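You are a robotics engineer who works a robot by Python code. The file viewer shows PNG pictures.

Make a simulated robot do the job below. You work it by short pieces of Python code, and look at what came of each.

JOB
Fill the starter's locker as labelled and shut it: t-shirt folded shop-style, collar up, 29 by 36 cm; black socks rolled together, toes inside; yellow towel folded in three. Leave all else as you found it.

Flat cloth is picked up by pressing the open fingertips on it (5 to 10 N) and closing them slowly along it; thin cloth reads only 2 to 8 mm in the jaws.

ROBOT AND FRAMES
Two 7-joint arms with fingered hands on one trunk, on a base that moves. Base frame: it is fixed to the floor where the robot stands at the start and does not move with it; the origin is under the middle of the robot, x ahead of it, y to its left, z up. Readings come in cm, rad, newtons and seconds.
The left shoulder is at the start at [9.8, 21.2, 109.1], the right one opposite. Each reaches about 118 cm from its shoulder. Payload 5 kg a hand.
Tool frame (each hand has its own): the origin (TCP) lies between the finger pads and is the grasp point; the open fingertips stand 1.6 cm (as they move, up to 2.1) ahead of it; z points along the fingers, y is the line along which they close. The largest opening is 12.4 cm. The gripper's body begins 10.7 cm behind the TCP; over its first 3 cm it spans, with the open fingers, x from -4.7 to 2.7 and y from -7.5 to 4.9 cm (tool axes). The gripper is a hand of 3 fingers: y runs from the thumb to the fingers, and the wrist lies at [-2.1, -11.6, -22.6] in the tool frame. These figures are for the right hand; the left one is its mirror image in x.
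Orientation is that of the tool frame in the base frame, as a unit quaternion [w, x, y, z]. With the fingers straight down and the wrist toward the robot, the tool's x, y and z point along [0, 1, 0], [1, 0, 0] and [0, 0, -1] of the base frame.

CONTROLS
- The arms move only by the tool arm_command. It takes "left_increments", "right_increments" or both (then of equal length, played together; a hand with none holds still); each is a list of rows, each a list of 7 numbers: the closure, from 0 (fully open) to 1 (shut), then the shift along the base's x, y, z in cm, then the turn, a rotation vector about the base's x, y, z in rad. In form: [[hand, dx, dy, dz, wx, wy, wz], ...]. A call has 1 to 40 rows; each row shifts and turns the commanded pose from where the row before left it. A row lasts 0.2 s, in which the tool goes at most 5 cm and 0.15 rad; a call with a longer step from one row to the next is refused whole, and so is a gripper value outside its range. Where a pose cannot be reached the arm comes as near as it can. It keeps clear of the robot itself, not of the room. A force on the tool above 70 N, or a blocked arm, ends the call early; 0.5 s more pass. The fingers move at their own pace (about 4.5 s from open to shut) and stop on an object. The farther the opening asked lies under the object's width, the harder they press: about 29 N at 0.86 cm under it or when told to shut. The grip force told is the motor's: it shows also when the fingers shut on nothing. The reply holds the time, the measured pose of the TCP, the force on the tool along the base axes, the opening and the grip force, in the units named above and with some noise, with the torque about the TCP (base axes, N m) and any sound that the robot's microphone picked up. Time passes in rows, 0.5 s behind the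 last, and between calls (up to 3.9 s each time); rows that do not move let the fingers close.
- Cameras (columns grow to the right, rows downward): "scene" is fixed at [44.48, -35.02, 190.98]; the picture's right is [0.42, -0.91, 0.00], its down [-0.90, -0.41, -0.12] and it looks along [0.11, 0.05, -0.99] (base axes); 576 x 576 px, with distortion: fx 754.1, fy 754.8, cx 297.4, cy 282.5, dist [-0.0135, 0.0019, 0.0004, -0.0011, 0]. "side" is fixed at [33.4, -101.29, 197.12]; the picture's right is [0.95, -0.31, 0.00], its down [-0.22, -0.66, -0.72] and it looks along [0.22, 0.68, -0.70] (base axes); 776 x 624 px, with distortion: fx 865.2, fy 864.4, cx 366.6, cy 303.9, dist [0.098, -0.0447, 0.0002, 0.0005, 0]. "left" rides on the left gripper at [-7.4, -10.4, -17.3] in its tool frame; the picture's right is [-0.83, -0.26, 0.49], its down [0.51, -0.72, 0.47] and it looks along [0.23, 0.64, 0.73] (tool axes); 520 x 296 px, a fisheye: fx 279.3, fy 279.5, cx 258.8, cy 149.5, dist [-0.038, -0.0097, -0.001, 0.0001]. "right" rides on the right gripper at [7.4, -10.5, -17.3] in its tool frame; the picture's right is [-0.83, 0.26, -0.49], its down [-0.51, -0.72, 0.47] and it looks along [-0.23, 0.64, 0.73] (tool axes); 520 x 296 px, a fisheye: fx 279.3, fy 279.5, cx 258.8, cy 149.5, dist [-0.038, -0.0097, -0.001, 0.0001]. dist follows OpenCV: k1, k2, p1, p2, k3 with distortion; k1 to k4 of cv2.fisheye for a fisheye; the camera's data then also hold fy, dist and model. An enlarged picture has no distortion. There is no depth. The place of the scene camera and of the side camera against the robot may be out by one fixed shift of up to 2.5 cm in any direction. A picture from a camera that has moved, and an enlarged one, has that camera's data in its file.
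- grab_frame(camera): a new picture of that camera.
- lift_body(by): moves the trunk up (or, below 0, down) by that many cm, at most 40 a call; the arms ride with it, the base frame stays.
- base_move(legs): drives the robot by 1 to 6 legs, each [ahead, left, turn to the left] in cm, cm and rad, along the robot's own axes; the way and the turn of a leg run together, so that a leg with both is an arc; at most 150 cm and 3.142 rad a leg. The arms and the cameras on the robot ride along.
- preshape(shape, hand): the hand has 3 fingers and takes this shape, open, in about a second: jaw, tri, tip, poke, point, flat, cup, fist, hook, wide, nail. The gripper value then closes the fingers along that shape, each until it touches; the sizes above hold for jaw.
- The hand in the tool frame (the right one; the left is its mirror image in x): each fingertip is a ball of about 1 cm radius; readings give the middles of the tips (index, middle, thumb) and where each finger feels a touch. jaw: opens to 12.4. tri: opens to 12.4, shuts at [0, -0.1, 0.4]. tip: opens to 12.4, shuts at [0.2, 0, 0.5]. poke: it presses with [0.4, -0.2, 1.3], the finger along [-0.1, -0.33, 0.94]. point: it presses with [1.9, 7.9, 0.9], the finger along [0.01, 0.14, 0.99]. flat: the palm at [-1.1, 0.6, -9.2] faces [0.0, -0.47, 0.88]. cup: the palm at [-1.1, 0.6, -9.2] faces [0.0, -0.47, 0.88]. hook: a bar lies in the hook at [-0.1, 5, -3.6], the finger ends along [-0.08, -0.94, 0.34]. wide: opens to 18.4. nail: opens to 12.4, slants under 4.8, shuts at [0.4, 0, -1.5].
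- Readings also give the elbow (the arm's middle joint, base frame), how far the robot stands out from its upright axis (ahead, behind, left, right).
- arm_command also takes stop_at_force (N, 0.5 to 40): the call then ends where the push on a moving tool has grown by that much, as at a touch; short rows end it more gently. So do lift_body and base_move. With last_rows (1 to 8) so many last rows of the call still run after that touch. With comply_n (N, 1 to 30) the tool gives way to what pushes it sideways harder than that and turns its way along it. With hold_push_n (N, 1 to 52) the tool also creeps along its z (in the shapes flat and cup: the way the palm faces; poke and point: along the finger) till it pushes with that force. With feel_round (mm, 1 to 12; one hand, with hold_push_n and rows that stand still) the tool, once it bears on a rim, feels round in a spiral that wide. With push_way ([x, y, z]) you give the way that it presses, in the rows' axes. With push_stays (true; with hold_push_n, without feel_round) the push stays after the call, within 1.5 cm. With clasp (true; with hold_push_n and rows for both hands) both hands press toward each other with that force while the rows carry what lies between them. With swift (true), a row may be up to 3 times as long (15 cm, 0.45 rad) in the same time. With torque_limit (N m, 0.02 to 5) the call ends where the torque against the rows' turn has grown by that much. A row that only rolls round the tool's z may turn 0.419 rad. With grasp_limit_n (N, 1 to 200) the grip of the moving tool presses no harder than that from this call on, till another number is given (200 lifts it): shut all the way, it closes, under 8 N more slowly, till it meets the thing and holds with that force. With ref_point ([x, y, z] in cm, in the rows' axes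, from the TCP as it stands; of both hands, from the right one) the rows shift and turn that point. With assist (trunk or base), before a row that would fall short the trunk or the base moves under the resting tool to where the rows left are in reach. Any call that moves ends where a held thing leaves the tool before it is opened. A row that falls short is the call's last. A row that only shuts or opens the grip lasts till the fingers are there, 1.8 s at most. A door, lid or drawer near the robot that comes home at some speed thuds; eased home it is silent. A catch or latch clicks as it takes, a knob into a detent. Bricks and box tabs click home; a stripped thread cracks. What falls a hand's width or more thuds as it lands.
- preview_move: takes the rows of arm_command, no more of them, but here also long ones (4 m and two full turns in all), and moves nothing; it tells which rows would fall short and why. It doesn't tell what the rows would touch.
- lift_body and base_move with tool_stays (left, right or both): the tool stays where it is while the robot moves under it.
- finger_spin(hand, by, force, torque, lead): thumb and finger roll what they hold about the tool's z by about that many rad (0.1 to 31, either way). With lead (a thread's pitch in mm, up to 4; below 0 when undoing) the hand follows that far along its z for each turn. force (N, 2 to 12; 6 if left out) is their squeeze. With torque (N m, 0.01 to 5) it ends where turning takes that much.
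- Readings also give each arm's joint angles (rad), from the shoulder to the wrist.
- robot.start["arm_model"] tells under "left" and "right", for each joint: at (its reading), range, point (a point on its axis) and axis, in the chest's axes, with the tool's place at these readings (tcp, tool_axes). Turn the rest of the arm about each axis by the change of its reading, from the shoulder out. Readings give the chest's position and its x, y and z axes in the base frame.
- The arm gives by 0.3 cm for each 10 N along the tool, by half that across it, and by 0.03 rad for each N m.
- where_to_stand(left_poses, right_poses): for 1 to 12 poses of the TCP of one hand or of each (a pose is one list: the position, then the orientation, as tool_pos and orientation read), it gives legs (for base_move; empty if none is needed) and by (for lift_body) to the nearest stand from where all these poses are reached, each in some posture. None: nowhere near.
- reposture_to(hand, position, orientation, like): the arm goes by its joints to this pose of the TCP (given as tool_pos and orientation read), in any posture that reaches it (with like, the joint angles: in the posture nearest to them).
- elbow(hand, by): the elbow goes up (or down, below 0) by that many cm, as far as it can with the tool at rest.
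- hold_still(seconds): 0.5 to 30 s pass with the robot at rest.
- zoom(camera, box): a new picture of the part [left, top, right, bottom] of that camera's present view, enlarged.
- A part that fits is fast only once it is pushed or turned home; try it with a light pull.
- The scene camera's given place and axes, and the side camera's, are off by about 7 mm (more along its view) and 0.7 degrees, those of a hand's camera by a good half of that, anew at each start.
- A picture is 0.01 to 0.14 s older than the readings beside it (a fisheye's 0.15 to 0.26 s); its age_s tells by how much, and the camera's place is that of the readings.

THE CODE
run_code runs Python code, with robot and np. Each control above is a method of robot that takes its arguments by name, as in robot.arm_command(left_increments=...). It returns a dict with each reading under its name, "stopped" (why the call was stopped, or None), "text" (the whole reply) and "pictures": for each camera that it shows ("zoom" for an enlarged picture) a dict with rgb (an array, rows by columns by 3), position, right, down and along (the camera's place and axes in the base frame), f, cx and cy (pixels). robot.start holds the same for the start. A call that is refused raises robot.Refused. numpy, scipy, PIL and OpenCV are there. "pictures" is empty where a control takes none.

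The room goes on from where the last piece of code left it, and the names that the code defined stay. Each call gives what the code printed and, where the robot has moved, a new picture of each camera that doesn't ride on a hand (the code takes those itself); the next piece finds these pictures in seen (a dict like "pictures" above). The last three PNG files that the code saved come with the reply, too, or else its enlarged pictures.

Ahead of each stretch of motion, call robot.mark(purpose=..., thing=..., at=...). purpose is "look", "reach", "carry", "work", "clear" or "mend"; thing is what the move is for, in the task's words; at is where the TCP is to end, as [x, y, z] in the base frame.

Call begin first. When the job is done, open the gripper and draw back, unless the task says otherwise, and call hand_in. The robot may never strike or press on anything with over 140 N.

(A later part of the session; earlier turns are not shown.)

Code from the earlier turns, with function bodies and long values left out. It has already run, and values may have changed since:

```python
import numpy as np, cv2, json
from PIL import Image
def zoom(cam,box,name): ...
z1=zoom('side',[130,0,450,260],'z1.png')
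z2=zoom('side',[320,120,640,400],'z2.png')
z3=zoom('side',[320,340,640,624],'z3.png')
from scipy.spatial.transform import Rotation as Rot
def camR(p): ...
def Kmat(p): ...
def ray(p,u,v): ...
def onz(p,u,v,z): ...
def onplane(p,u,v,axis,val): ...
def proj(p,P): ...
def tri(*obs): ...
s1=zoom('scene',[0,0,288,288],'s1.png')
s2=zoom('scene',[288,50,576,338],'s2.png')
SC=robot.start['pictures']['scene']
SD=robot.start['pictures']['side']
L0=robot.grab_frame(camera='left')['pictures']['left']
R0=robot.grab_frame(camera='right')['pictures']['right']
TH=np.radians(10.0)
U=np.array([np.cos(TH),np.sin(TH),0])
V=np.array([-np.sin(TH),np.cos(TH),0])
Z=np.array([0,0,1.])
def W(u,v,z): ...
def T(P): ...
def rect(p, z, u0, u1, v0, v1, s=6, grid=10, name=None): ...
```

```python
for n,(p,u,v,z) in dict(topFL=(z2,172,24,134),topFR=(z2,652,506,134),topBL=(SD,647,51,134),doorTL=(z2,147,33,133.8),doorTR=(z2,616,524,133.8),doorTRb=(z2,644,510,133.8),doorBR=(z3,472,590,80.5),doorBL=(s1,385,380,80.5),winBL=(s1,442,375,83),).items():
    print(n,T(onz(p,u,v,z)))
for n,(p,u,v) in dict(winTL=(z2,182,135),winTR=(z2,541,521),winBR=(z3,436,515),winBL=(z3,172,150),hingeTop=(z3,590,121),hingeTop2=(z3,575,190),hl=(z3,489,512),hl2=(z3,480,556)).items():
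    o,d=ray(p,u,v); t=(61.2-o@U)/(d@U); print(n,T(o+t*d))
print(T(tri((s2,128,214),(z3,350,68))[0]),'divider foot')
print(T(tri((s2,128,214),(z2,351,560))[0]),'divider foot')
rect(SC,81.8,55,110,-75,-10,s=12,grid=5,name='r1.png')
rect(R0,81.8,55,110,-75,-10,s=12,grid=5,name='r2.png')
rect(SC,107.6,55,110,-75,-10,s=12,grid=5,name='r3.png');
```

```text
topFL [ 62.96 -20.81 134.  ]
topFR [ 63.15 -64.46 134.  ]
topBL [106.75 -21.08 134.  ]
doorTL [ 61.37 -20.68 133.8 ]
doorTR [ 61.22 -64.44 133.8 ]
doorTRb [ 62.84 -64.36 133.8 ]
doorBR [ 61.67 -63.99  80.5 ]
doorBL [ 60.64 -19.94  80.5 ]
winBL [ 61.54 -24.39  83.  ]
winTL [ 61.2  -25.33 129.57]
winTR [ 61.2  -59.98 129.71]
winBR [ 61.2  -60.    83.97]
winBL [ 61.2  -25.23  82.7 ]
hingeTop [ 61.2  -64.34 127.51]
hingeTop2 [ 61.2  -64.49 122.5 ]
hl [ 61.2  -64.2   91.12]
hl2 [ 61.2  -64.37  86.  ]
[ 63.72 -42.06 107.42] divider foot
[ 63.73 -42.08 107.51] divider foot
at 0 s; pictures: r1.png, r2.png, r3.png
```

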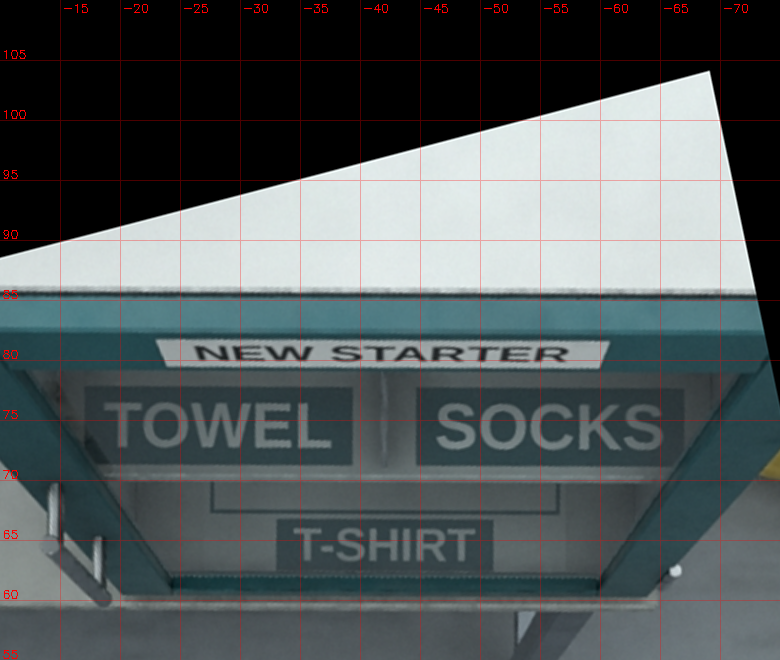

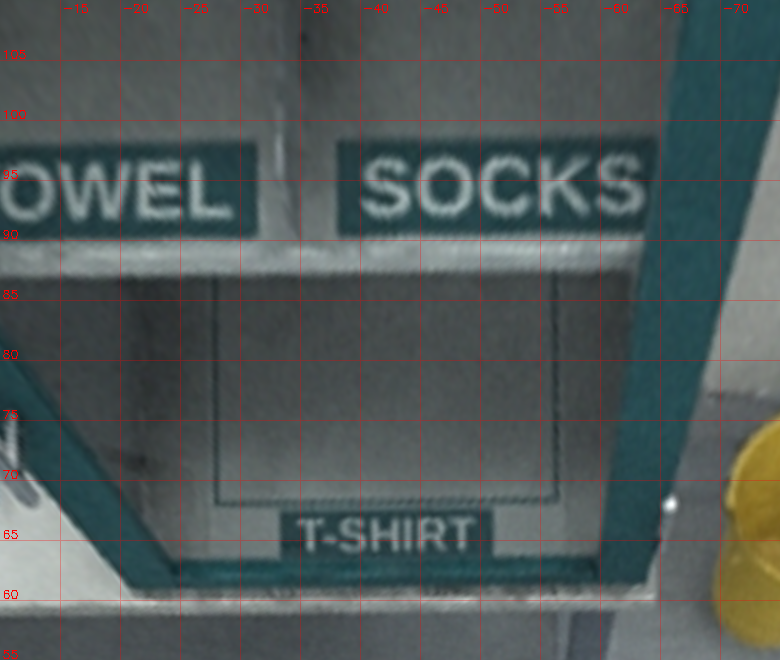

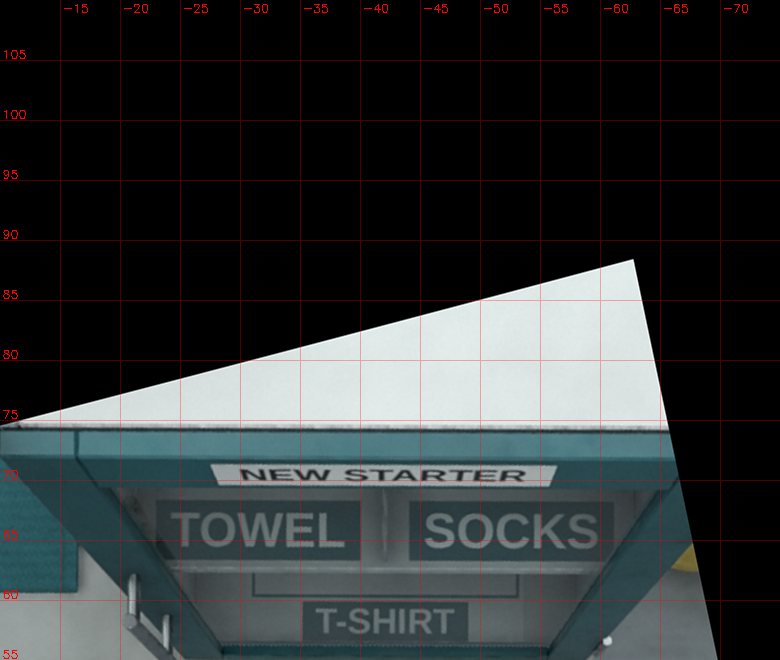

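```python
from scipy.spatial.transform import Slerp
from scipy.interpolate import PchipInterpolator, CubicSpline
ST=dict(robot.start)
GR={'left':0.0,'right':0.0}
def upd(r):
    for k,v in r.items():
        if k not in('pictures',): ST[k]=v
    return r
def q2R(q): return Rot.from_quat([q[1],q[2],q[3],q[0]])
def R2q(R): x=R.as_quat(); return [float(x[3]),float(x[0]),float(x[1]),float(x[2])]
RT=Rot.from_euler('z',TH)     # table frame -> base
RDOWN=Rot.from_matrix(np.array([[0,1,0],[1,0,0],[0,0,-1.]]).T)
def ori(yaw=0,tilt=0,roll=0):
    # table frame: yaw of tool y from +u (deg), tilt: fingers swing forward (toward +y) from straight down; roll: about horizontal y direction
    return RT*Rot.from_euler('z',yaw,degrees=True)*Rot.from_euler('x',roll,degrees=True)*Rot.from_euler('y',-tilt,degrees=True)*RDOWN
def axes(z,y):
    z=np.array(z,float);z/=np.linalg.norm(z);y=np.array(y,float);y-=z*(y@z);y/=np.linalg.norm(y)
    return RT*Rot.from_matrix(np.stack([np.cross(y,z),y,z],1))
def pose(h): return T(ST[h+'_tool_pos']),q2R(ST[h+'_orientation'])
def Wp(p): return W(*p)
def show(r=None):
    r=r or ST
    print('t',r.get('t'),'stopped:',r.get('stopped'),'| base',ST['robot x, y, heading'],'trunk',ST['trunk travel left (down, up)'])
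    for h in('left','right'):
        p,R=pose(h);M=(RT.inv()*R).as_matrix()
        print(f' {h}: p',p,'y',M[:,1],'z',M[:,2],'F',T(ST[h+'_force']).round(1),'w',ST[h+'_grip_width'],'gf',ST[h+'_grip_force'],'elb',T(ST[h+'_elbow']).round(0),'q',np.array(ST[h+'_joint angles']))
    for l in r.get('text','').split('\n'):
        if any(w in l.lower() for w in('sound','touch','short','heard','note','stop','slip','left the')): print('  >',l)
def dense(h,wps,start=None,smooth=True):
    # wps: list of (pos_table, Rot or None, grip or None); returns functions of s
    p0,R0_=start if start else pose(h)
    P=[np.array(p0,float)];Rs=[R0_];G=[GR[h]]
    for w in wps:
        P.append(np.array(w[0],float) if w[0] is not None else P[-1]);Rs.append(w[1] if len(w)>1 and w[1] is not None else Rs[-1]);G.append(w[2] if len(w)>2 and w[2] is not None else G[-1])
    return np.array(P),Rs,np.array(G)
def plan(left=None,right=None,step=3.0,rstep=0.11,smooth=True,ease=True,starts={},minrows=1):
    H={h:dense(h,w,starts.get(h)) for h,w in(('left',left),('right',right)) if w}
    n=len(next(iter(H.values()))[0]); assert all(len(x[0])==n for x in H.values())
    d=np.zeros(n-1)
    for P,Rs,G in H.values():
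        for i in range(n-1): d[i]=max(d[i],np.linalg.norm(P[i+1]-P[i])/step,(Rs[i+1]*Rs[i].inv()).magnitude()/rstep,0.05)
    s=np.r_[0,np.cumsum(d)]
    N=max(int(np.ceil(s[-1]+(1.5 if ease else 0))),minrows)
    while True:
        w=np.ones(N)
        if ease and N>=5: w[0]=w[-1]=0.4;w[1]=w[-2]=0.8
        ss=np.r_[0,np.cumsum(w)]/w.sum()*s[-1]; ss[-1]=s[-1]
        out={};ok=True
        for h,(P,Rs,G) in H.items():
            pp=PchipInterpolator(s,P)(ss) if (smooth and n>2) else np.stack([np.interp(ss,s,P[:,k]) for k in range(3)],1)
            rr=Slerp(s,Rot.concatenate(Rs))(ss); gg=np.interp(ss,s,G)
            rows=[]
            for i in range(N):
                dp=Wp(pp[i+1]-pp[i]);dr=(rr[i+1]*rr[i].inv()).as_rotvec()
                if np.linalg.norm(dp)>4.9 or np.linalg.norm(dr)>0.147: ok=False
                rows.append([float(np.clip(gg[i+1],0,1))]+[float(x) for x in dp]+[float(x) for x in dr])
            out[h+'_increments']=rows
        if ok: return out
        N+=1
def run(rows,quiet=False,**kw):
    N=len(next(iter(rows.values())));k=int(np.ceil(N/40));b=np.linspace(0,N,k+1).round().astype(int)
    for i in range(k):
        part={h:r[b[i]:b[i+1]] for h,r in rows.items()}
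        r=upd(robot.arm_command(**part,**kw))
        for h,x in part.items(): GR[h.split('_')[0]]=x[-1][0]
        if r['stopped']: break
    if not quiet: show(r)
    return r
def prev(rows):
    N=len(next(iter(rows.values())))
    if N>40:
        k=int(np.ceil(N/40));new={}
        for h,r in rows.items():
            o=[]
            for i in range(0,N,k):
                g=np.array(r[i:i+k]);R=Rot.identity()
                for x in g: R=Rot.from_rotvec(x[4:])*R
                o.append([float(g[-1,0])]+list(map(float,g[:,1:4].sum(0)))+list(map(float,R.as_rotvec())))
            new[h]=o
        rows=new
    r=robot.preview_move(**rows); print('preview',N,'rows:',r['text']); return r
def cat(*rs):
    return {h:sum([r[h] for r in rs],[]) for h in rs[0]}
def mark(purpose,thing,p): robot.mark(purpose=purpose,thing=thing,at=[round(float(x),1) for x in Wp(p)])
AM=robot.start['arm_model']
def fk(h,q,chest=None):
    m=AM[h];R=np.eye(3);t=np.zeros(3);pts=[];axs=[]
    for i in range(7):
        a=np.array(m['axis'][i]);p=np.array(m['point'][i]);Ri=Rot.from_rotvec(a/np.linalg.norm(a)*(q[i]-m['at'][i])).as_matrix()
        pts.append(R@p+t);axs.append(R@a)
        t=R@(p-Ri@p)+t;R=R@Ri
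    tcp=R@np.array(m['tcp'])+t;Rt=R@np.array(m['tool_axes']).T
    cp,cA=chest if chest is not None else (np.array(ST['chest position']),np.array(ST['chest axes']).T)
    return cA@tcp+cp,cA@Rt,np.array(pts)@cA.T+cp,np.array(axs)@cA.T
for h in('left','right'):
    p,R,pts,axs=fk(h,ST[h+'_joint angles']);print(p,'\n',R,'\n',pts,'\n',(pts-p)@R, '\n',axs[6]@R)
HINGE=np.array([60.8,-64.3]);HAND0=np.array([57.1,-22.3])
def hz(yaw): 
    a=np.radians(yaw);return axes([np.cos(a),np.sin(a),0],[np.sin(a),-np.cos(a),0])
def door_pt(ang,z=105.5,h0=None):
    a=np.radians(ang);d=(HAND0 if h0 is None else h0)-HINGE
    return np.r_[HINGE+np.array([np.cos(a)*d[0]-np.sin(a)*d[1],np.sin(a)*d[0]+np.cos(a)*d[1]]),z]
show()
wr=[((47,-21,105.5),hz(-5),0.5),(door_pt(0),hz(-5),0.5)]+[(door_pt(a),hz(-5+a*0.6),1) for a in range(10,121,10)]
prev(plan(right=wr));
```

```text
[ 59.85  -6.3  129.25] 
 [[-0.  1.  0.]
 [ 1.  0.  0.]
 [ 0.  0. -1.]] 
 [[  9.83  12.78 109.1 ]
 [  9.83  21.16 109.1 ]
 [ 20.91  26.75 116.28]
 [ 47.3   36.65 134.73]
 [ 49.51  24.   141.64]
 [ 48.22  -4.23 151.78]
 [ 51.54  -4.22 147.4 ]] 
 [[ 19.05 -50.06  20.09]
 [ 27.43 -50.05  20.12]
 [ 33.04 -38.95  12.97]
 [ 42.97 -12.52  -5.39]
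 [ 30.34 -10.3  -12.33]
 [  2.14 -11.58 -22.55]
 [  2.13  -8.27 -18.16]] 
 [ 0.  -0.6 -0.8]
[ 42.9  -55.77 128.95] 
 [[-0.    1.   -0.01]
 [ 1.    0.    0.  ]
 [ 0.   -0.01 -1.  ]] 
 [[  9.83 -12.81 109.1 ]
 [  9.83 -21.18 109.1 ]
 [  6.38 -34.84 111.84]
 [  0.69 -66.77 120.94]
 [ 10.46 -66.18 131.74]
 [ 31.46 -57.96 151.57]
 [ 34.75 -57.94 147.15]] 
 [[ 43.1  -32.78  20.06]
 [ 34.73 -32.81  20.05]
 [ 21.08 -36.34  17.33]
 [-10.82 -42.21   8.25]
 [-10.27 -32.5   -2.61]
 [ -2.13 -11.57 -22.55]
 [ -2.13  -8.26 -18.15]] 
 [-0.   0.6  0.8]
t 0.0 stopped: None | base [0.04, -0.1, -0.004] trunk [-28.0, 28.4]
 left: p [ 57.78 -16.66 129.27] y [ 0.98 -0.18  0.  ] z [ 0.  0. -1.] F [0. 0. 0.] w 12.38 gf 0.0 elb [ 53.  28. 135.] q [ 2.77  0.4  -1.25  1.8   1.57 -1.87  1.39]
 right: p [ 32.54 -62.35 128.98] y [ 0.99 -0.17 -0.01] z [-0.01  0.   -1.  ] F [0. 0. 0.] w 12.38 gf 0.1 elb [-11. -66. 121.] q [ 1.53  1.88 -0.05  1.88  1.93 -1.68  0.28]
preview 53 rows: right hand would fall short: row 3, 4, 5, 6, 7, 8, 9, 10, 11, 12, 13, 14, 15, 16, 17, 18, 19, 20, 21, 22, 23 (row 3: joint 4 at its end (1 is at the shoulder); short by 1.2 cm and 0.035 rad; another posture of the arm reaches the last pose; with assist the robot looks for a place from which the rows are in reach)
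right fingertips at the last pose, as now bent (base frame): [[48.2, -83.8, 106.4], [48.4, -83.7, 103.9], [34.3, -80.8, 105.5]]
at 0 s; pictures: scene, side
```

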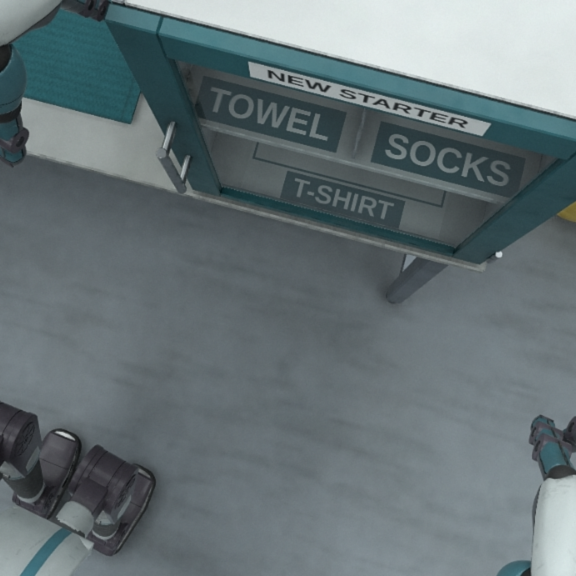

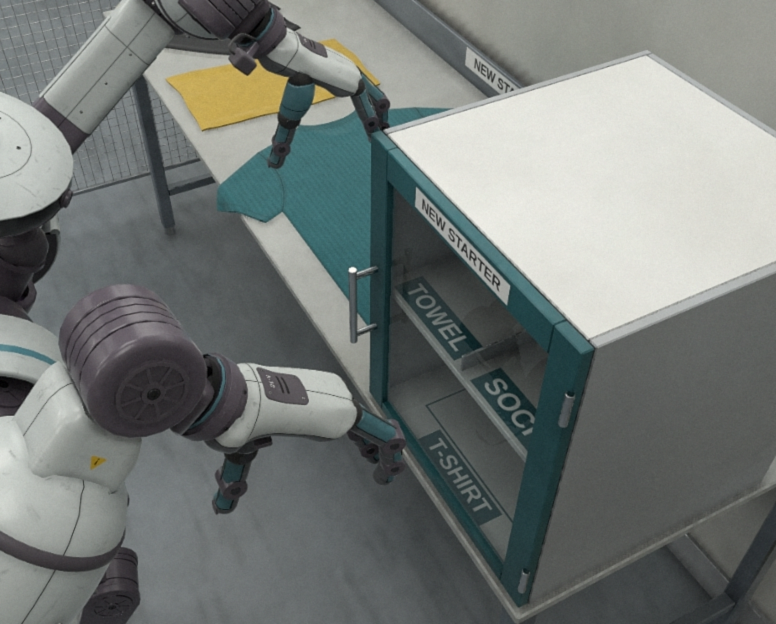

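```python
def PL(p,R): return [float(x) for x in Wp(p)]+R2q(R)
def hz(yaw,pitch=0): 
    a=np.radians(yaw);b=np.radians(pitch);return axes([np.cos(a)*np.cos(b),np.sin(a)*np.cos(b),-np.sin(b)],[np.sin(a),-np.cos(a),0])
r=robot.where_to_stand(right_poses=[PL((47,-21,105.5),hz(-5))]+[PL(door_pt(a),hz(-5+a*0.6)) for a in (0,30,60,90,115)]);print(r['text'])
for pitch in (30,40,50):
  for y0 in (-15,0):
    d=(RT.inv()*hz(y0,pitch)).as_matrix()[:,2]
    wr=[(door_pt(0)-9*d+[0,-12,8],hz(y0+15,pitch+10),0.3),(door_pt(0)-7*d,hz(y0,pitch),0.5),(door_pt(0),hz(y0,pitch),0.5)]+[(door_pt(a),hz(y0+a*0.65,pitch),1) for a in range(10,121,10)]
    print(pitch,y0);prev(plan(right=wr));
r=robot.where_to_stand(left_poses=[PL((58,45,81),ori()),PL((104,45,83),ori(0,-30)),PL((128,45,81),ori())],right_poses=[PL((71,-6,81),ori()),PL((90,-6,83),ori(0,-30)),PL((117,-6,81),ori())]);print(r['text'])
```

```text
legs: [[30.0, -15.0, 0.0]]
by: 20.0
30 -15
preview 53 rows: right hand would fall short: row 7, 8, 9, 10, 11, 12, 13, 14, 15, 16, 17, 18, 19, 20, 21, 22, 23, 24, 25, 26, 27 (row 7: joint 4 at its end (1 is at the shoulder); short by 3.1 cm and 0.122 rad; another posture of the arm reaches the last pose; with assist the robot looks for a place from which the rows are in reach)
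right fingertips at the last pose, as now bent (base frame): [[48.3, -83.9, 106.1], [48.0, -85.1, 103.9], [34.4, -80.3, 105.4]]
30 0
preview 52 rows: right hand would fall short: row 6, 7, 8, 9, 10, 11, 12, 13, 14, 15, 16, 17, 18, 19, 20, 21, 22, 23 (row 6: joint 4 at its end (1 is at the shoulder); short by 0.5 cm and 0.017 rad; another posture of the arm reaches the last pose; with assist the robot looks for a place from which the rows are in reach)
right fingertips at the last pose, as now bent (base frame): [[48.4, -82.0, 106.1], [48.4, -83.2, 103.9], [34.1, -82.2, 105.4]]
40 -15
preview 53 rows: right hand would fall short: row 9, 10, 11, 12, 13, 14, 15, 16, 17, 18, 19, 20, 21, 22, 23, 24, 25, 26, 27 (row 9: joint 2, 7 at its end (1 is at the shoulder); short by 7.2 cm and 0.14 rad; another posture of the arm reaches the last pose; with assist the robot looks for a place from which the rows are in reach)
right fingertips at the last pose, as now bent (base frame): [[48.3, -83.8, 105.9], [48.0, -85.3, 104.0], [34.4, -80.3, 105.4]]
40 0
preview 51 rows: right hand would fall short: row 8, 9, 10, 11, 12, 13, 14, 15, 16, 17, 18, 19, 20, 21, 22, 23, 24, 25, 26 (row 8: joint 4 at its end (1 is at the shoulder); short by 7.1 cm and 0.122 rad; another posture of the arm reaches the last pose; with assist the robot looks for a place from which the rows are in reach)
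right fingertips at the last pose, as now bent (base frame): [[48.4, -82.0, 105.9], [48.4, -83.5, 103.9], [34.1, -82.2, 105.4]]
50 -15
preview 52 rows: right hand would fall short: row 9, 10, 11, 12, 13, 14, 15, 16, 17, 18, 19, 20, 21, 22, 23, 24, 25, 26 (row 9: joint 2, 7 at its end (1 is at the shoulder); short by 5.5 cm and 0.105 rad; another posture of the arm reaches the last pose; with assist the robot looks for a place from which the rows are in reach)
right fingertips at the last pose, as now bent (base frame): [[48.3, -83.8, 105.8], [47.9, -85.6, 104.1], [34.4, -80.4, 105.3]]
50 0
preview 50 rows: right hand would fall short: row 8, 9, 10, 11, 12, 13, 14, 15, 16, 17, 18, 19, 20, 21, 22, 23, 24, 25 (row 8: joint 2, 7 at its end (1 is at the shoulder); short by 0.4 cm and 0.017 rad; another posture of the arm reaches the last pose; with assist the robot looks for a place from which the rows are in reach)
right fingertips at the last pose, as now bent (base frame): [[48.4, -81.9, 105.8], [48.4, -83.8, 104.1], [34.1, -82.2, 105.3]]
legs: [[45.0, 0.0, 0.0]]
by: 20.0
at 0 s; pictures: scene, side
```

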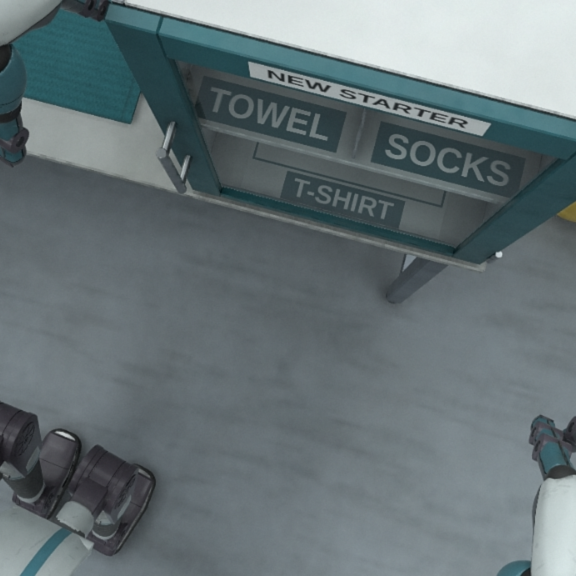

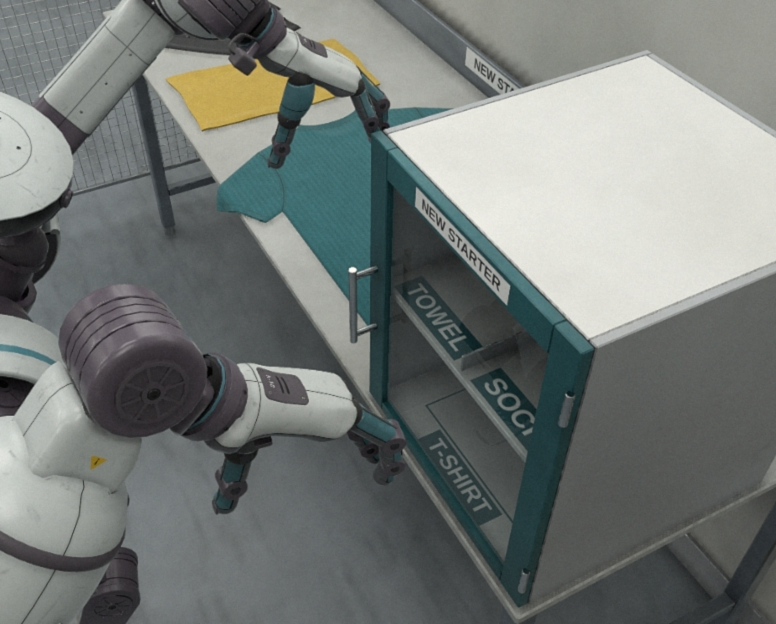

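```python
CH={0:(np.array(ST['chest position']),np.array(ST['chest axes']).T)}
mark('reach','locker door',pose('right')[0])
r=upd(robot.lift_body(by=22,tool_stays='both'));show(r);print(r['text'])
```

```text
t 4.0 stopped: None | base [0.05, -0.1, -0.004] trunk [-50.0, 6.4]
 left: p [ 57.86 -16.67 129.17] y [ 0.98 -0.18  0.  ] z [ 0.  0. -1.] F [0. 0. 0.] w 12.38 gf 0.0 elb [ 52.  31. 148.] q [ 2.32  0.47 -1.52  2.04  1.35 -1.61  1.56]
 right: p [ 32.56 -62.35 128.87] y [ 0.99 -0.17 -0.01] z [-0.01  0.   -1.  ] F [ 0.1  0.2 -0.2] w 12.38 gf 0.0 elb [-21. -64. 137.] q [ 1.67  1.96 -0.9   2.16  1.73 -1.26  0.28]
t: 4.0
left_tool_pos: [59.88, -6.37, 129.17]
left_orientation: [0.0, 0.708, 0.706, 0.001]
left_force: [0.0, 0.0, 0.0]
left_ft_torque: [0.01, 0.0, -0.01]
left_grip_width: 12.38
left_grip_force: 0.0
left_shape: jaw
left_fingertips: [[-0.91, 7.09, 0.37], [1.66, 7.19, 0.51], [-0.02, -7.26, 0.24]]
left_joint angles: [2.316, 0.475, -1.524, 2.044, 1.346, -1.611, 1.557]
left_elbow: [45.59, 39.9, 148.49]
right_tool_pos: [42.89, -55.75, 128.87]
right_orientation: [-0.003, 0.706, 0.708, -0.001]
right_force: [0.1, 0.2, -0.2]
right_ft_torque: [-0.02, 0.0, -0.02]
right_grip_width: 12.38
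right_grip_force: 0.0
right_shape: jaw
right_fingertips: [[0.95, 7.12, 0.4], [-1.58, 7.14, 0.5], [0.02, -7.19, 0.22]]
right_joint angles: [1.669, 1.962, -0.902, 2.164, 1.733, -1.258, 0.283]
right_elbow: [-9.61, -66.51, 137.08]
trunk travel left (down, up): [-50.0, 6.4]
robot x, y, heading: [0.05, -0.1, -0.004]
stands out: [69.0, 26.0, 47.0, 75.0]
chest position: [3.17, -0.01, 131.83]
chest axes: [[0.9411, 0.0001, -0.3382], [-0.0001, 1.0, 0.0], [0.3382, 0.0, 0.9411]]
at 4 s; pictures: scene, side
```

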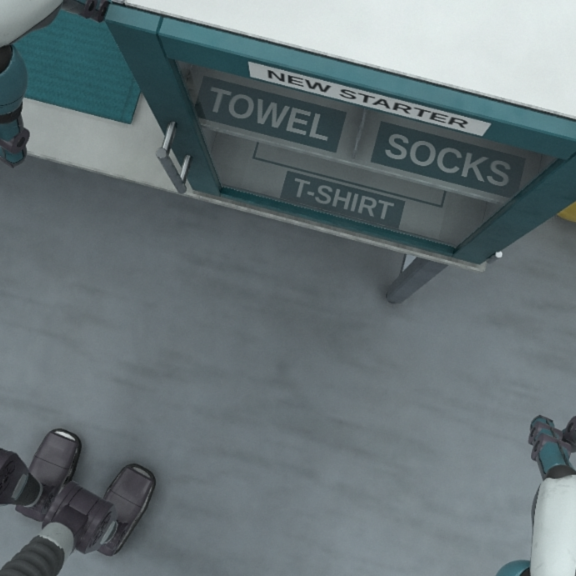

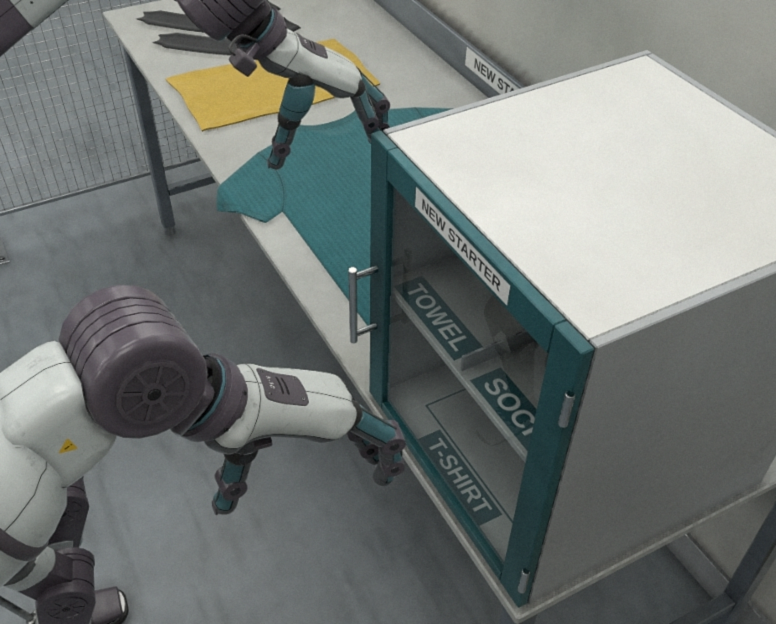

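```python
CH[22]=(np.array(ST['chest position']),np.array(ST['chest axes']).T)
for pitch in (0,20,35):
  for y0 in (-10,5):
    d=(RT.inv()*hz(y0,pitch)).as_matrix()[:,2]
    wr=[(door_pt(0)-12*d+[0,-12,6],hz(y0+15,pitch+15),0.3),(door_pt(0)-7*d,hz(y0,pitch),0.5),(door_pt(0),hz(y0,pitch),0.5)]+[(door_pt(a),hz(y0+a*0.6,pitch),1) for a in range(10,121,10)]
    print(pitch,y0);prev(plan(right=wr));
a=zoom('side',[100,0,230,100],'a.png')
```

```text
0 -10
preview 54 rows: right hand would fall short: row 4, 5, 6, 7, 8, 9, 10, 11, 12, 13, 14, 15, 16, 17, 18, 19, 20, 21 (row 4: joint 4 at its end (1 is at the shoulder); short by 2.1 cm and 0.105 rad; another posture of the arm reaches the last pose; with assist the robot looks for a place from which the rows are in reach)
right fingertips at the last pose, as now bent (base frame): [[48.1, -84.4, 106.5], [48.2, -84.3, 104.0], [34.4, -80.2, 105.6]]
0 5
preview 53 rows: right hand would fall short: row 5, 6, 7, 8, 9, 10, 11, 12, 13, 14, 15, 16, 17, 18, 19 (row 5: joint 4 at its end (1 is at the shoulder); short by 4.3 cm and 0.192 rad; another posture of the arm reaches the last pose; with assist the robot looks for a place from which the rows are in reach)
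right fingertips at the last pose, as now bent (base frame): [[48.4, -82.6, 106.5], [48.5, -82.5, 104.0], [34.1, -82.0, 105.6]]
20 -10
preview 53 rows: right hand would fall short: row 4, 5, 6, 7, 8, 9, 10, 11, 12, 13, 14, 15, 16, 17, 18, 19, 20, 21 (row 4: joint 4 at its end (1 is at the shoulder); short by 3.2 cm and 0.14 rad; another posture of the arm reaches the last pose; with assist the robot looks for a place from which the rows are in reach)
right fingertips at the last pose, as now bent (base frame): [[48.2, -84.1, 106.3], [48.1, -84.9, 103.9], [34.5, -80.2, 105.5]]
20 5
preview 51 rows: right hand would fall short: row 4, 5, 6, 7, 8, 9, 10, 11, 12, 13, 14, 15, 16, 17, 18, 19 (row 4: joint 4 at its end (1 is at the shoulder); short by 2.2 cm and 0.087 rad; another posture of the arm reaches the last pose; with assist the robot looks for a place from which the rows are in reach)
right fingertips at the last pose, as now bent (base frame): [[48.4, -82.3, 106.3], [48.4, -83.1, 104.0], [34.1, -82.0, 105.5]]
35 -10
preview 52 rows: right hand would fall short: row 4, 5, 6, 7, 8, 9, 10, 11, 12, 13, 14, 15, 16, 17, 18, 19, 20, 21, 22 (row 4: joint 4 at its end (1 is at the shoulder); short by 2.5 cm and 0.105 rad; another posture of the arm reaches the last pose; with assist the robot looks for a place from which the rows are in reach)
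right fingertips at the last pose, as now bent (base frame): [[48.2, -84.0, 106.1], [47.9, -85.3, 104.0], [34.4, -80.2, 105.5]]
35 5
preview 50 rows: right hand would fall short: row 4, 5, 6, 7, 8, 9, 10, 11, 12, 13, 14, 15, 16, 17, 18, 19, 20 (row 4: joint 4 at its end (1 is at the shoulder); short by 2.3 cm and 0.087 rad; another posture of the arm reaches the last pose; with assist the robot looks for a place from which the rows are in reach)
right fingertips at the last pose, as now bent (base frame): [[48.4, -82.1, 106.1], [48.4, -83.5, 104.0], [34.1, -82.1, 105.5]]
{'position': array([  33.4 , -101.29,  197.12]), 'right': array([ 0.95, -0.31,  0.  ]), 'down': array([-0.22, -0.66, -0.72]), 'along': array([ 0.22,  0.68, -0.7 ]), 'f': 5231.9, 'cx': 1591.8, 'cy': 1831.5, 'age_s': 0.12, 'rgb': (628, 776, 3)}
at 4 s; pictures: scene, side, a.png
```

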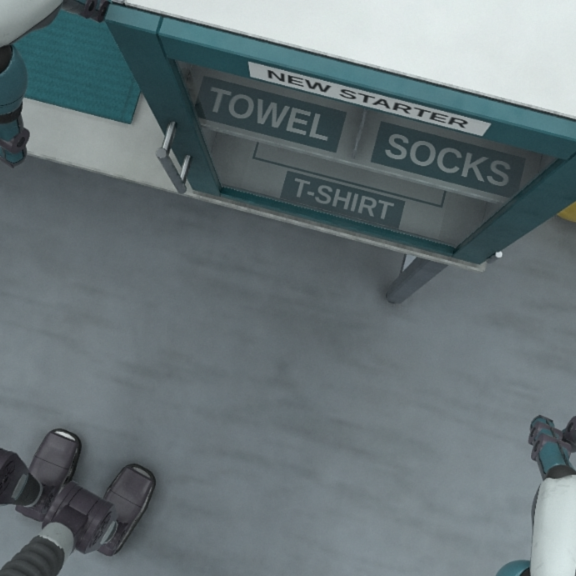

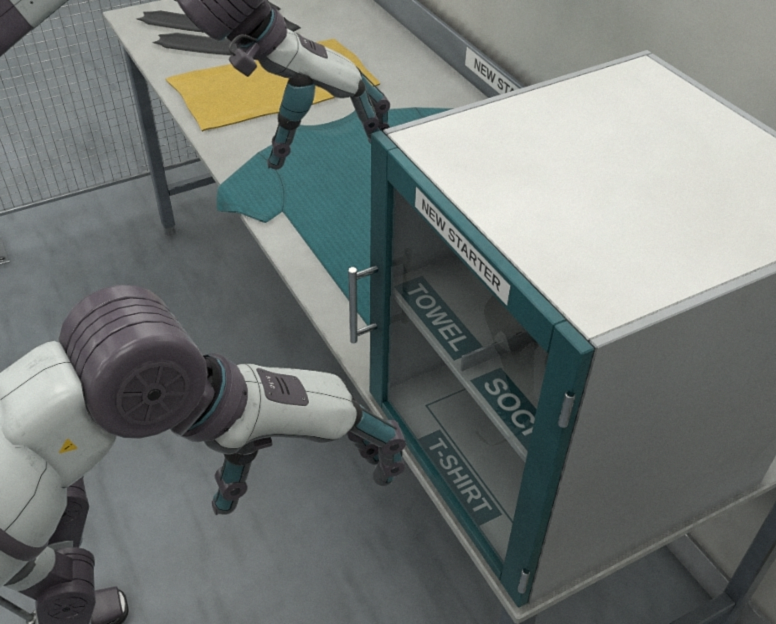

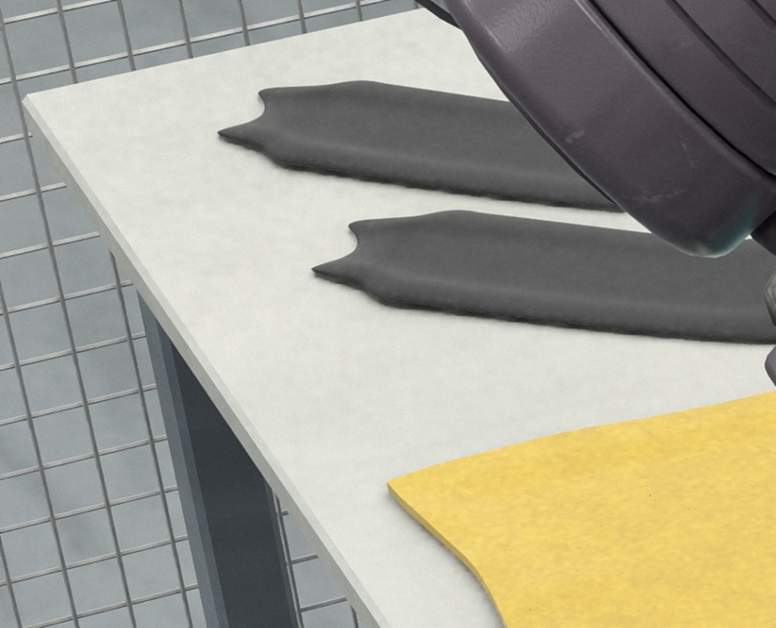

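```python
from scipy.optimize import least_squares
def chest_at(bu,bv,hd,lift=22):
    # base at table coords, heading deg in table frame
    ks=sorted(CH); 
    xs=[CH[k][0][0] for k in ks]; zs=[CH[k][0][2] for k in ks]; ps=[np.arctan2(CH[k][1][0,2],CH[k][1][2,2]) for k in ks]
    def ex(y):
        if len(ks)>2: return np.polyval(np.polyfit(ks,y,2),lift)
        return np.polyval(np.polyfit(ks,y,1),lift)
    Rb=(RT*Rot.from_euler('z',hd,degrees=True)).as_matrix()
    return W(bu,bv,0)+Rb@np.array([ex(xs),0,ex(zs)]),Rb@Rot.from_euler('y',ex(ps)).as_matrix()
def ik(h,p,R,q0,chest,wreg=0.02,iters=40):
    lim=np.array(AM[h]['range']);q=np.array(q0,float);P=Wp(p);Rm=R.as_matrix()
    for it in range(iters):
        t,Rt,pts,axs=fk(h,q,chest)
        e=np.r_[(P-t)/30,Rot.from_matrix(Rm@Rt.T).as_rotvec()]
        J=np.r_[np.cross(axs,t-pts).T/30,axs.T]
        mid=lim.mean(1);hw=(lim[:,1]-lim[:,0])/2;x=(q-mid)/hw
        g=-np.sign(x)*np.maximum(np.abs(x)-0.75,0)*0.6
        Ji=J.T@np.linalg.inv(J@J.T+1e-3*np.eye(6))
        dq=Ji@e+(np.eye(7)-Ji@J)@g*(it<iters-8)
        dq*=min(1,0.3/max(np.abs(dq).max(),1e-9))
        q=np.clip(q+dq,lim[:,0]+0.02,lim[:,1]-0.02)
        if np.linalg.norm(dq)<2e-3: break
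    t,Rt,pts,axs=fk(h,q,chest)
    return q,np.linalg.norm(P-t),Rot.from_matrix(Rm@Rt.T).magnitude(),T(pts)
def simpath(h,poses,q0,chest,verbose=False,sub=1):
    q=q0;worst=0;mm=9;out=[]
    lim=np.array(AM[h]['range'])
    for p,R in poses:
        q,e,er,pts=ik(h,p,R,q,chest);m=np.minimum(q-lim[:,0],lim[:,1]-q)
        worst=max(worst,e+er*20);mm=min(mm,m.min());out.append((q,pts))
        if verbose: print(np.array(p).round(0),'err %.1f'%(e+er*20),'q',q,'elb',pts[3].round(0),'wr',pts[5].round(0),'m%.2f j%d'%(m.min(),m.argmin()+1))
    return worst,mm,out
qr=ST['right_joint angles']
for bu,bv in[(0,15),(3,20),(-5,15),(-10,10),(-10,15),(0,22),(-15,5)]:
  for pitch,y0,k in[(0,-10,0.5),(20,-10,0.5),(0,10,0.35),(20,10,0.35)]:
    d=(RT.inv()*hz(y0,pitch)).as_matrix()[:,2]
    ps=[(door_pt(0)-8*d,hz(y0,pitch))]+[(door_pt(a),hz(y0+a*k,pitch)) for a in range(0,111,10)]
    w,m,o=simpath('right',ps,qr,chest_at(bu,bv,-10))
    print(bu,bv,pitch,y0,'worst %.1f margin %.2f'%(w,m),'q4',o[0][0][3].round(2),max(x[0][3] for x in o).round(2),o[-1][0][3].round(2))
```

```text
0 15 0 -10 worst 6.9 margin 0.02 q4 2.42 2.49 0.79
0 15 20 -10 worst 20.3 margin 0.02 q4 2.49 2.49 0.95
0 15 0 10 worst 56.3 margin 0.02 q4 2.49 2.49 0.68
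0 15 20 10 worst 13.4 margin 0.02 q4 2.49 2.49 0.87
3 20 0 -10 worst 12.3 margin 0.02 q4 2.46 2.49 0.16
3 20 20 -10 worst 16.5 margin 0.02 q4 2.49 2.49 0.59
3 20 0 10 worst 71.2 margin 0.02 q4 2.49 2.49 0.55
3 20 20 10 worst 12.9 margin 0.02 q4 2.49 2.49 0.42
-5 15 0 -10 worst 2.4 margin 0.02 q4 2.33 2.49 0.79
-5 15 20 -10 worst 13.9 margin 0.02 q4 2.45 2.49 0.95
-5 15 0 10 worst 6.8 margin 0.02 q4 2.38 2.46 0.68
-5 15 20 10 worst 8.6 margin 0.02 q4 2.49 2.49 0.87
-10 10 0 -10 worst 2.1 margin 0.02 q4 2.23 2.49 1.05
-10 10 20 -10 worst 13.9 margin 0.02 q4 2.33 2.49 1.17
-10 10 0 10 worst 0.0 margin 0.02 q4 2.31 2.46 0.97
-10 10 20 10 worst 8.2 margin 0.02 q4 2.43 2.49 1.11
-10 15 0 -10 worst 0.0 margin 0.05 q4 2.24 2.46 0.77
-10 15 20 -10 worst 7.7 margin 0.02 q4 2.34 2.49 0.93
-10 15 0 10 worst 1.6 margin 0.02 q4 2.29 2.41 0.66
-10 15 20 10 worst 2.8 margin 0.02 q4 2.41 2.49 0.84
0 22 0 -10 worst 3.0 margin 0.02 q4 2.41 2.49 0.28
0 22 20 -10 worst 11.0 margin 0.02 q4 2.49 2.49 0.33
0 22 0 10 worst 40.6 margin 0.02 q4 2.49 2.49 0.3
0 22 20 10 worst 7.2 margin 0.02 q4 2.49 2.49 0.23
-15 5 0 -10 worst 0.6 margin 0.02 q4 2.1 2.49 1.23
-15 5 20 -10 worst 11.4 margin 0.02 q4 2.2 2.49 1.35
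-15 5 0 10 worst 0.0 margin 0.05 q4 2.22 2.46 1.17
-15 5 20 10 worst 8.0 margin 0.02 q4 2.32 2.49 1.29
at 4 s; pictures: none, as the robot has not moved
```

```python
def yawf(a,y0=-5,y1=55): return np.interp(a,[0,55,80,110],[y0,y1-13,y1-3,y1])
for bu,bv in[(-5,15),(-8,15),(-5,18),(-10,12),(-8,18),(-12,15)]:
  for pitch,y0,y1 in[(0,-5,55),(-8,-5,55),(0,0,62)]:
    d=(RT.inv()*hz(y0,pitch)).as_matrix()[:,2]
    ps=[(door_pt(0,104.5)-8*d,hz(y0,pitch))]+[(door_pt(a,104.5),hz(yawf(a,y0,y1),pitch)) for a in range(0,111,10)]
    w,m,o=simpath('right',ps,qr,chest_at(bu,bv,-10))
    print(bu,bv,pitch,y0,'worst %.1f margin %.2f'%(w,m),'q4',o[0][0][3].round(2),max(x[0][3] for x in o).round(2),o[-1][0][3].round(2))
ps=[(door_pt(0,104.5)-8*d,hz(0))]+[(door_pt(a,104.5),hz(yawf(a))) for a in range(0,111,10)]
simpath('right',ps,qr,chest_at(-8,16,-10),True);
```

```text
-5 15 0 -5 worst 0.0 margin 0.07 q4 2.34 2.45 0.33
-5 15 -8 -5 worst 2.9 margin 0.02 q4 2.26 2.39 0.16
-5 15 0 0 worst 4.9 margin 0.02 q4 2.36 2.43 0.27
-8 15 0 -5 worst 0.0 margin 0.10 q4 2.29 2.42 0.27
-8 15 -8 -5 worst 1.3 margin 0.02 q4 2.2 2.36 0.22
-8 15 0 0 worst 5.8 margin 0.02 q4 2.3 2.38 0.05
-5 18 0 -5 worst 4.8 margin 0.02 q4 2.34 2.41 0.27
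-5 18 -8 -5 worst 8.2 margin 0.02 q4 2.25 2.35 0.33
-5 18 0 0 worst 7.8 margin 0.02 q4 2.35 2.4 0.07
-10 12 0 -5 worst 0.0 margin 0.09 q4 2.25 2.43 0.65
-10 12 -8 -5 worst 0.3 margin 0.02 q4 2.17 2.37 0.59
-10 12 0 0 worst 23.3 margin 0.02 q4 2.27 2.4 0.49
-8 18 0 -5 worst 4.5 margin 0.02 q4 2.28 2.38 0.05
-8 18 -8 -5 worst 5.6 margin 0.02 q4 2.2 2.32 0.31
-8 18 0 0 worst 7.4 margin 0.02 q4 2.29 2.35 0.11
-12 15 0 -5 worst 25.9 margin 0.02 q4 2.21 2.37 0.47
-12 15 -8 -5 worst 1.6 margin 0.02 q4 2.13 2.31 0.07
-12 15 0 0 worst 5.2 margin 0.06 q4 2.23 2.34 0.32
[ 49. -22. 104.] err 0.1 q [ 0.47  0.85 -0.7   2.3  -0.84 -1.45  2.98] elb [ -6. -41.  98.] wr [ 27. -11. 102.] m0.02 j7
[ 57. -22. 104.] err 0.0 q [ 0.34  0.14 -0.19  2.12 -0.99 -0.94  2.48] elb [ -4. -12.  84.] wr [ 36.  -9. 102.] m0.39 j4
[ 50. -24. 104.] err 0.0 q [ 0.15  0.1  -0.01  2.29 -0.72 -0.7   2.27] elb [-13.  -9.  84.] wr [ 27. -13. 102.] m0.22 j4
[ 43. -26. 104.] err 0.0 q [-0.05  0.27  0.12  2.39 -0.45 -0.56  2.26] elb [-23. -16.  87.] wr [ 18. -20. 102.] m0.12 j4
[ 37. -30. 104.] err 0.0 q [-0.26  0.43  0.32  2.4  -0.17 -0.34  2.26] elb [-32. -22.  94.] wr [ 11. -27. 102.] m0.11 j4
[ 31. -35. 104.] err 0.0 q [-0.5   0.59  0.53  2.33  0.07 -0.06  2.26] elb [-38. -29. 103.] wr [  6. -35. 102.] m0.19 j4
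[ 26. -40. 104.] err 0.0 q [-0.74  0.75  0.69  2.18  0.23  0.27  2.3 ] elb [-40. -35. 113.] wr [  1. -45. 102.] m0.34 j4
[ 23. -47. 104.] err 0.0 q [-0.88  0.85  0.8   1.99  0.2   0.55  2.43] elb [-40. -38. 119.] wr [ -2. -54. 102.] m0.27 j1
[ 20. -53. 104.] err 0.0 q [-0.9   0.92  0.85  1.78  0.15  0.77  2.55] elb [-38. -41. 120.] wr [ -4. -62. 102.] m0.25 j1
[ 19. -61. 104.] err 0.0 q [-0.87  1.04  0.84  1.52  0.13  0.98  2.62] elb [-34. -44. 121.] wr [ -4. -71. 102.] m0.28 j1
[ 19. -68. 104.] err 0.0 q [-0.8   1.17  0.75  1.25  0.19  1.15  2.64] elb [-28. -48. 122.] wr [ -4. -79. 102.] m0.35 j1
[ 20. -75. 104.] err 0.0 q [-0.7   1.44  0.32  0.9   0.57  1.41  2.54] elb [-18. -52. 126.] wr [ -3. -87. 102.] m0.45 j1
[ 23. -82. 104.] err 1.3 q [ 0.94  1.18 -0.42  0.07 -0.29  1.76  2.84] elb [ -1. -51. 117.] wr [  1. -93. 103.] m0.03 j4
at 4 s; pictures: none, as the robot has not moved
```

```python
def base_T():
    x,y,h=ST['robot x, y, heading'];return T([x,y,0])[:2],np.degrees(h-TH)
def leg_to(u,v,hd=None):
    x,y,h=ST['robot x, y, heading'];d=W(u,v,0)[:2]-[x,y]
    return [float(d@[np.cos(h),np.sin(h)]),float(d@[-np.sin(h),np.cos(h)]),0.0 if hd is None else float(np.radians(hd)+TH-h)]
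for bu,bv in[(-13,8),(-15,6),(-12,10),(-16,8)]:
    ps=[(door_pt(0,104.5)-[8,0,0],hz(0))]+[(door_pt(a,104.5),hz(yawf(a))) for a in list(range(0,111,10))+[115]]
    w,m,o=simpath('right',ps,[0.47,0.85,-0.7,2.3,2.3,1.45,-0.16],chest_at(bu,bv,-10))
    print(bu,bv,'worst %.1f margin %.2f'%(w,m),'q4',o[0][0][3].round(2),max(x[0][3] for x in o).round(2),o[-1][0][3].round(2))
lg=leg_to(-14,8);print(lg)
mark('reach','locker door',pose('right')[0]+[-14,8,0])
r=upd(robot.base_move(legs=[lg]));show(r)
for c,p in r['pictures'].items(): print(c,p['position'])
for mid in ([(38,-40,113),hz(20,30)],[(36,-42,110),hz(0,10)]):
    wr=[(mid[0],mid[1],0.3),(door_pt(0,104.5)-[9,0,0],hz(0),0.5),(door_pt(0,104.5),hz(0),0.5)]+[(door_pt(a,104.5),hz(yawf(a,0,55)),1) for a in list(range(10,111,10))+[115]]
    prev(plan(right=wr));
```

```text
-13 8 worst 0.0 margin 0.09 q4 2.21 2.42 0.66
-15 6 worst 0.0 margin 0.05 q4 2.16 2.41 0.78
-12 10 worst 0.0 margin 0.09 q4 2.23 2.42 0.48
-16 8 worst 10.9 margin 0.02 q4 2.14 2.38 0.64
[-15.24856164269202, 5.486437344281297, 0.0]
t 6.0 stopped: None | base [-14.89, 5.37, 0.0] trunk [-49.9, 6.5]
 left: p [ 43.67  -8.64 129.31] y [ 0.98 -0.18  0.  ] z [ 0.  0. -1.] F [-0.2 -0.3  0.4] w 12.38 gf 0.1 elb [ 38.  39. 149.] q [ 2.32  0.47 -1.52  2.05  1.34 -1.61  1.56]
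 right: p [ 18.4  -54.29 129.01] y [ 0.99 -0.17 -0.  ] z [-0.  0. -1.] F [ 0.4 -0.1 -0.8] w 12.38 gf 0.0 elb [-35. -56. 137.] q [ 1.67  1.96 -0.9   2.16  1.73 -1.26  0.28]
preview 54 rows: every row is in reach
right fingertips at the last pose, as now bent (base frame): [[45.5, -82.5, 105.4], [45.6, -82.5, 102.9], [32.4, -76.7, 104.4]]
preview 58 rows: right hand would fall short: row 8, 9, 10, 11, 12, 13, 14, 15, 16, 17, 18, 19, 20, 21 (row 8: joint 4 at its end (1 is at the shoulder); short by 3.7 cm and 0.209 rad; another posture of the arm reaches the last pose; with assist the robot looks for a place from which the rows are in reach)
right fingertips at the last pose, as now bent (base frame): [[45.4, -82.5, 105.4], [45.6, -82.5, 102.9], [32.4, -76.7, 104.4]]
at 6 s; pictures: scene, side
```

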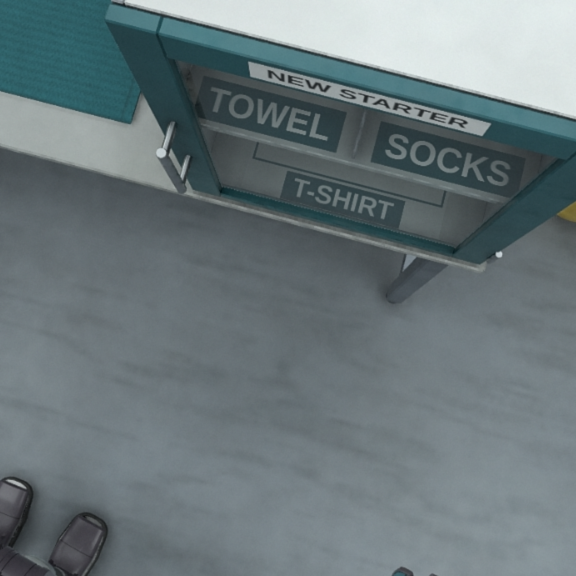

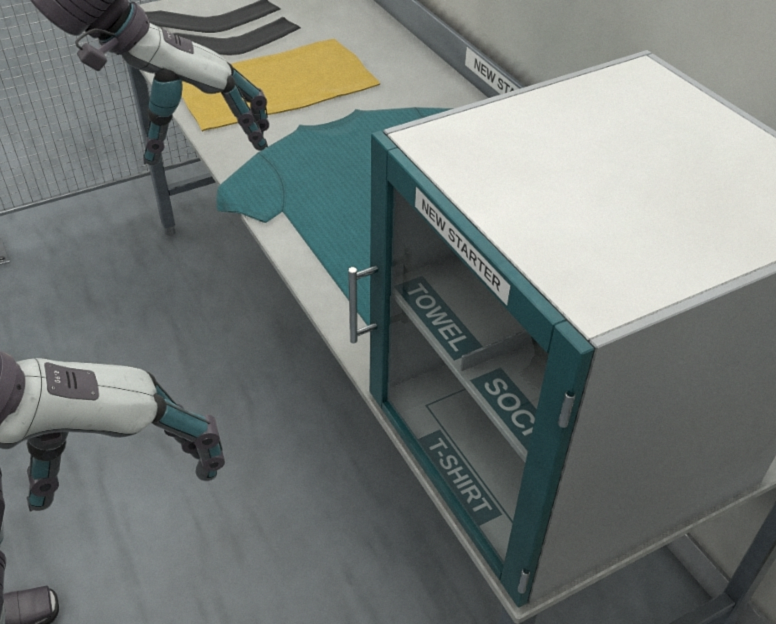

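```python
a=zoom('side',[150,0,310,70],'a.png')
mark('reach','locker door handle',door_pt(0,104.5))
run(plan(right=[((38,-40,113),hz(20,30),0.3),(door_pt(0,104.5)-[9,0,0],hz(0),0.5)],step=4,rstep=0.13))
def grab(c,name=None,k=2):
    p=robot.grab_frame(camera=c)['pictures'][c]
    if name: Image.fromarray(p['rgb']).resize((p['rgb'].shape[1]*k,p['rgb'].shape[0]*k),Image.LANCZOS).save(name)
    return p
def overlay(p,pts,name,k=2,lines=()):
    im=np.array(Image.fromarray(p['rgb']).resize((p['rgb'].shape[1]*k,p['rgb'].shape[0]*k),Image.LANCZOS))
    for P in pts:
        q=(proj(p,Wp(P))[0]+0.5)*k-0.5; cv2.circle(im,(int(round(q[0])),int(round(q[1]))),4,(255,0,0),1)
    for A,B in lines:
        q=(proj(p,np.array([Wp(np.array(A)*(1-t)+np.array(B)*t) for t in np.linspace(0,1,20)]))+0.5)*k-0.5
        cv2.polylines(im,[q.round().astype(np.int32)],False,(255,0,0),1)
    Image.fromarray(im).save(name)
R1=grab('right');overlay(R1,[(57.1,-22.3,113),(57.1,-22.3,98.2),(61.2,-22.2,111.3),(61.2,-22.2,99.4)],'b.png')
```

```text
{'position': array([  33.4 , -101.29,  197.12]), 'right': array([ 0.95, -0.31,  0.  ]), 'down': array([-0.22, -0.66, -0.72]), 'along': array([ 0.22,  0.68, -0.7 ]), 'f': 4247.5, 'cx': 1051.1, 'cy': 1607.7, 'age_s': 0.081, 'rgb': (628, 776, 3)}
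t 12.3 stopped: None | base [-14.88, 5.36, 0.0] trunk [-49.9, 6.5]
 left: p [ 43.75  -8.71 129.33] y [ 0.98 -0.18  0.  ] z [ 0.  0. -1.] F [ 0.1 -0.1  0. ] w 12.38 gf 0.1 elb [ 38.  39. 149.] q [ 2.32  0.47 -1.52  2.04  1.35 -1.61  1.56]
 right: p [ 48.09 -22.38 104.46] y [-0. -1.  0.] z [ 1. -0. -0.] F [-0.7  1.   2.6] w 6.17 gf 0.2 elb [  0. -47.  99.] q [ 0.82  0.75 -1.07  2.2  -0.81 -1.66  3.  ]
at 12 s; pictures: scene, side, a.png, b.png
```

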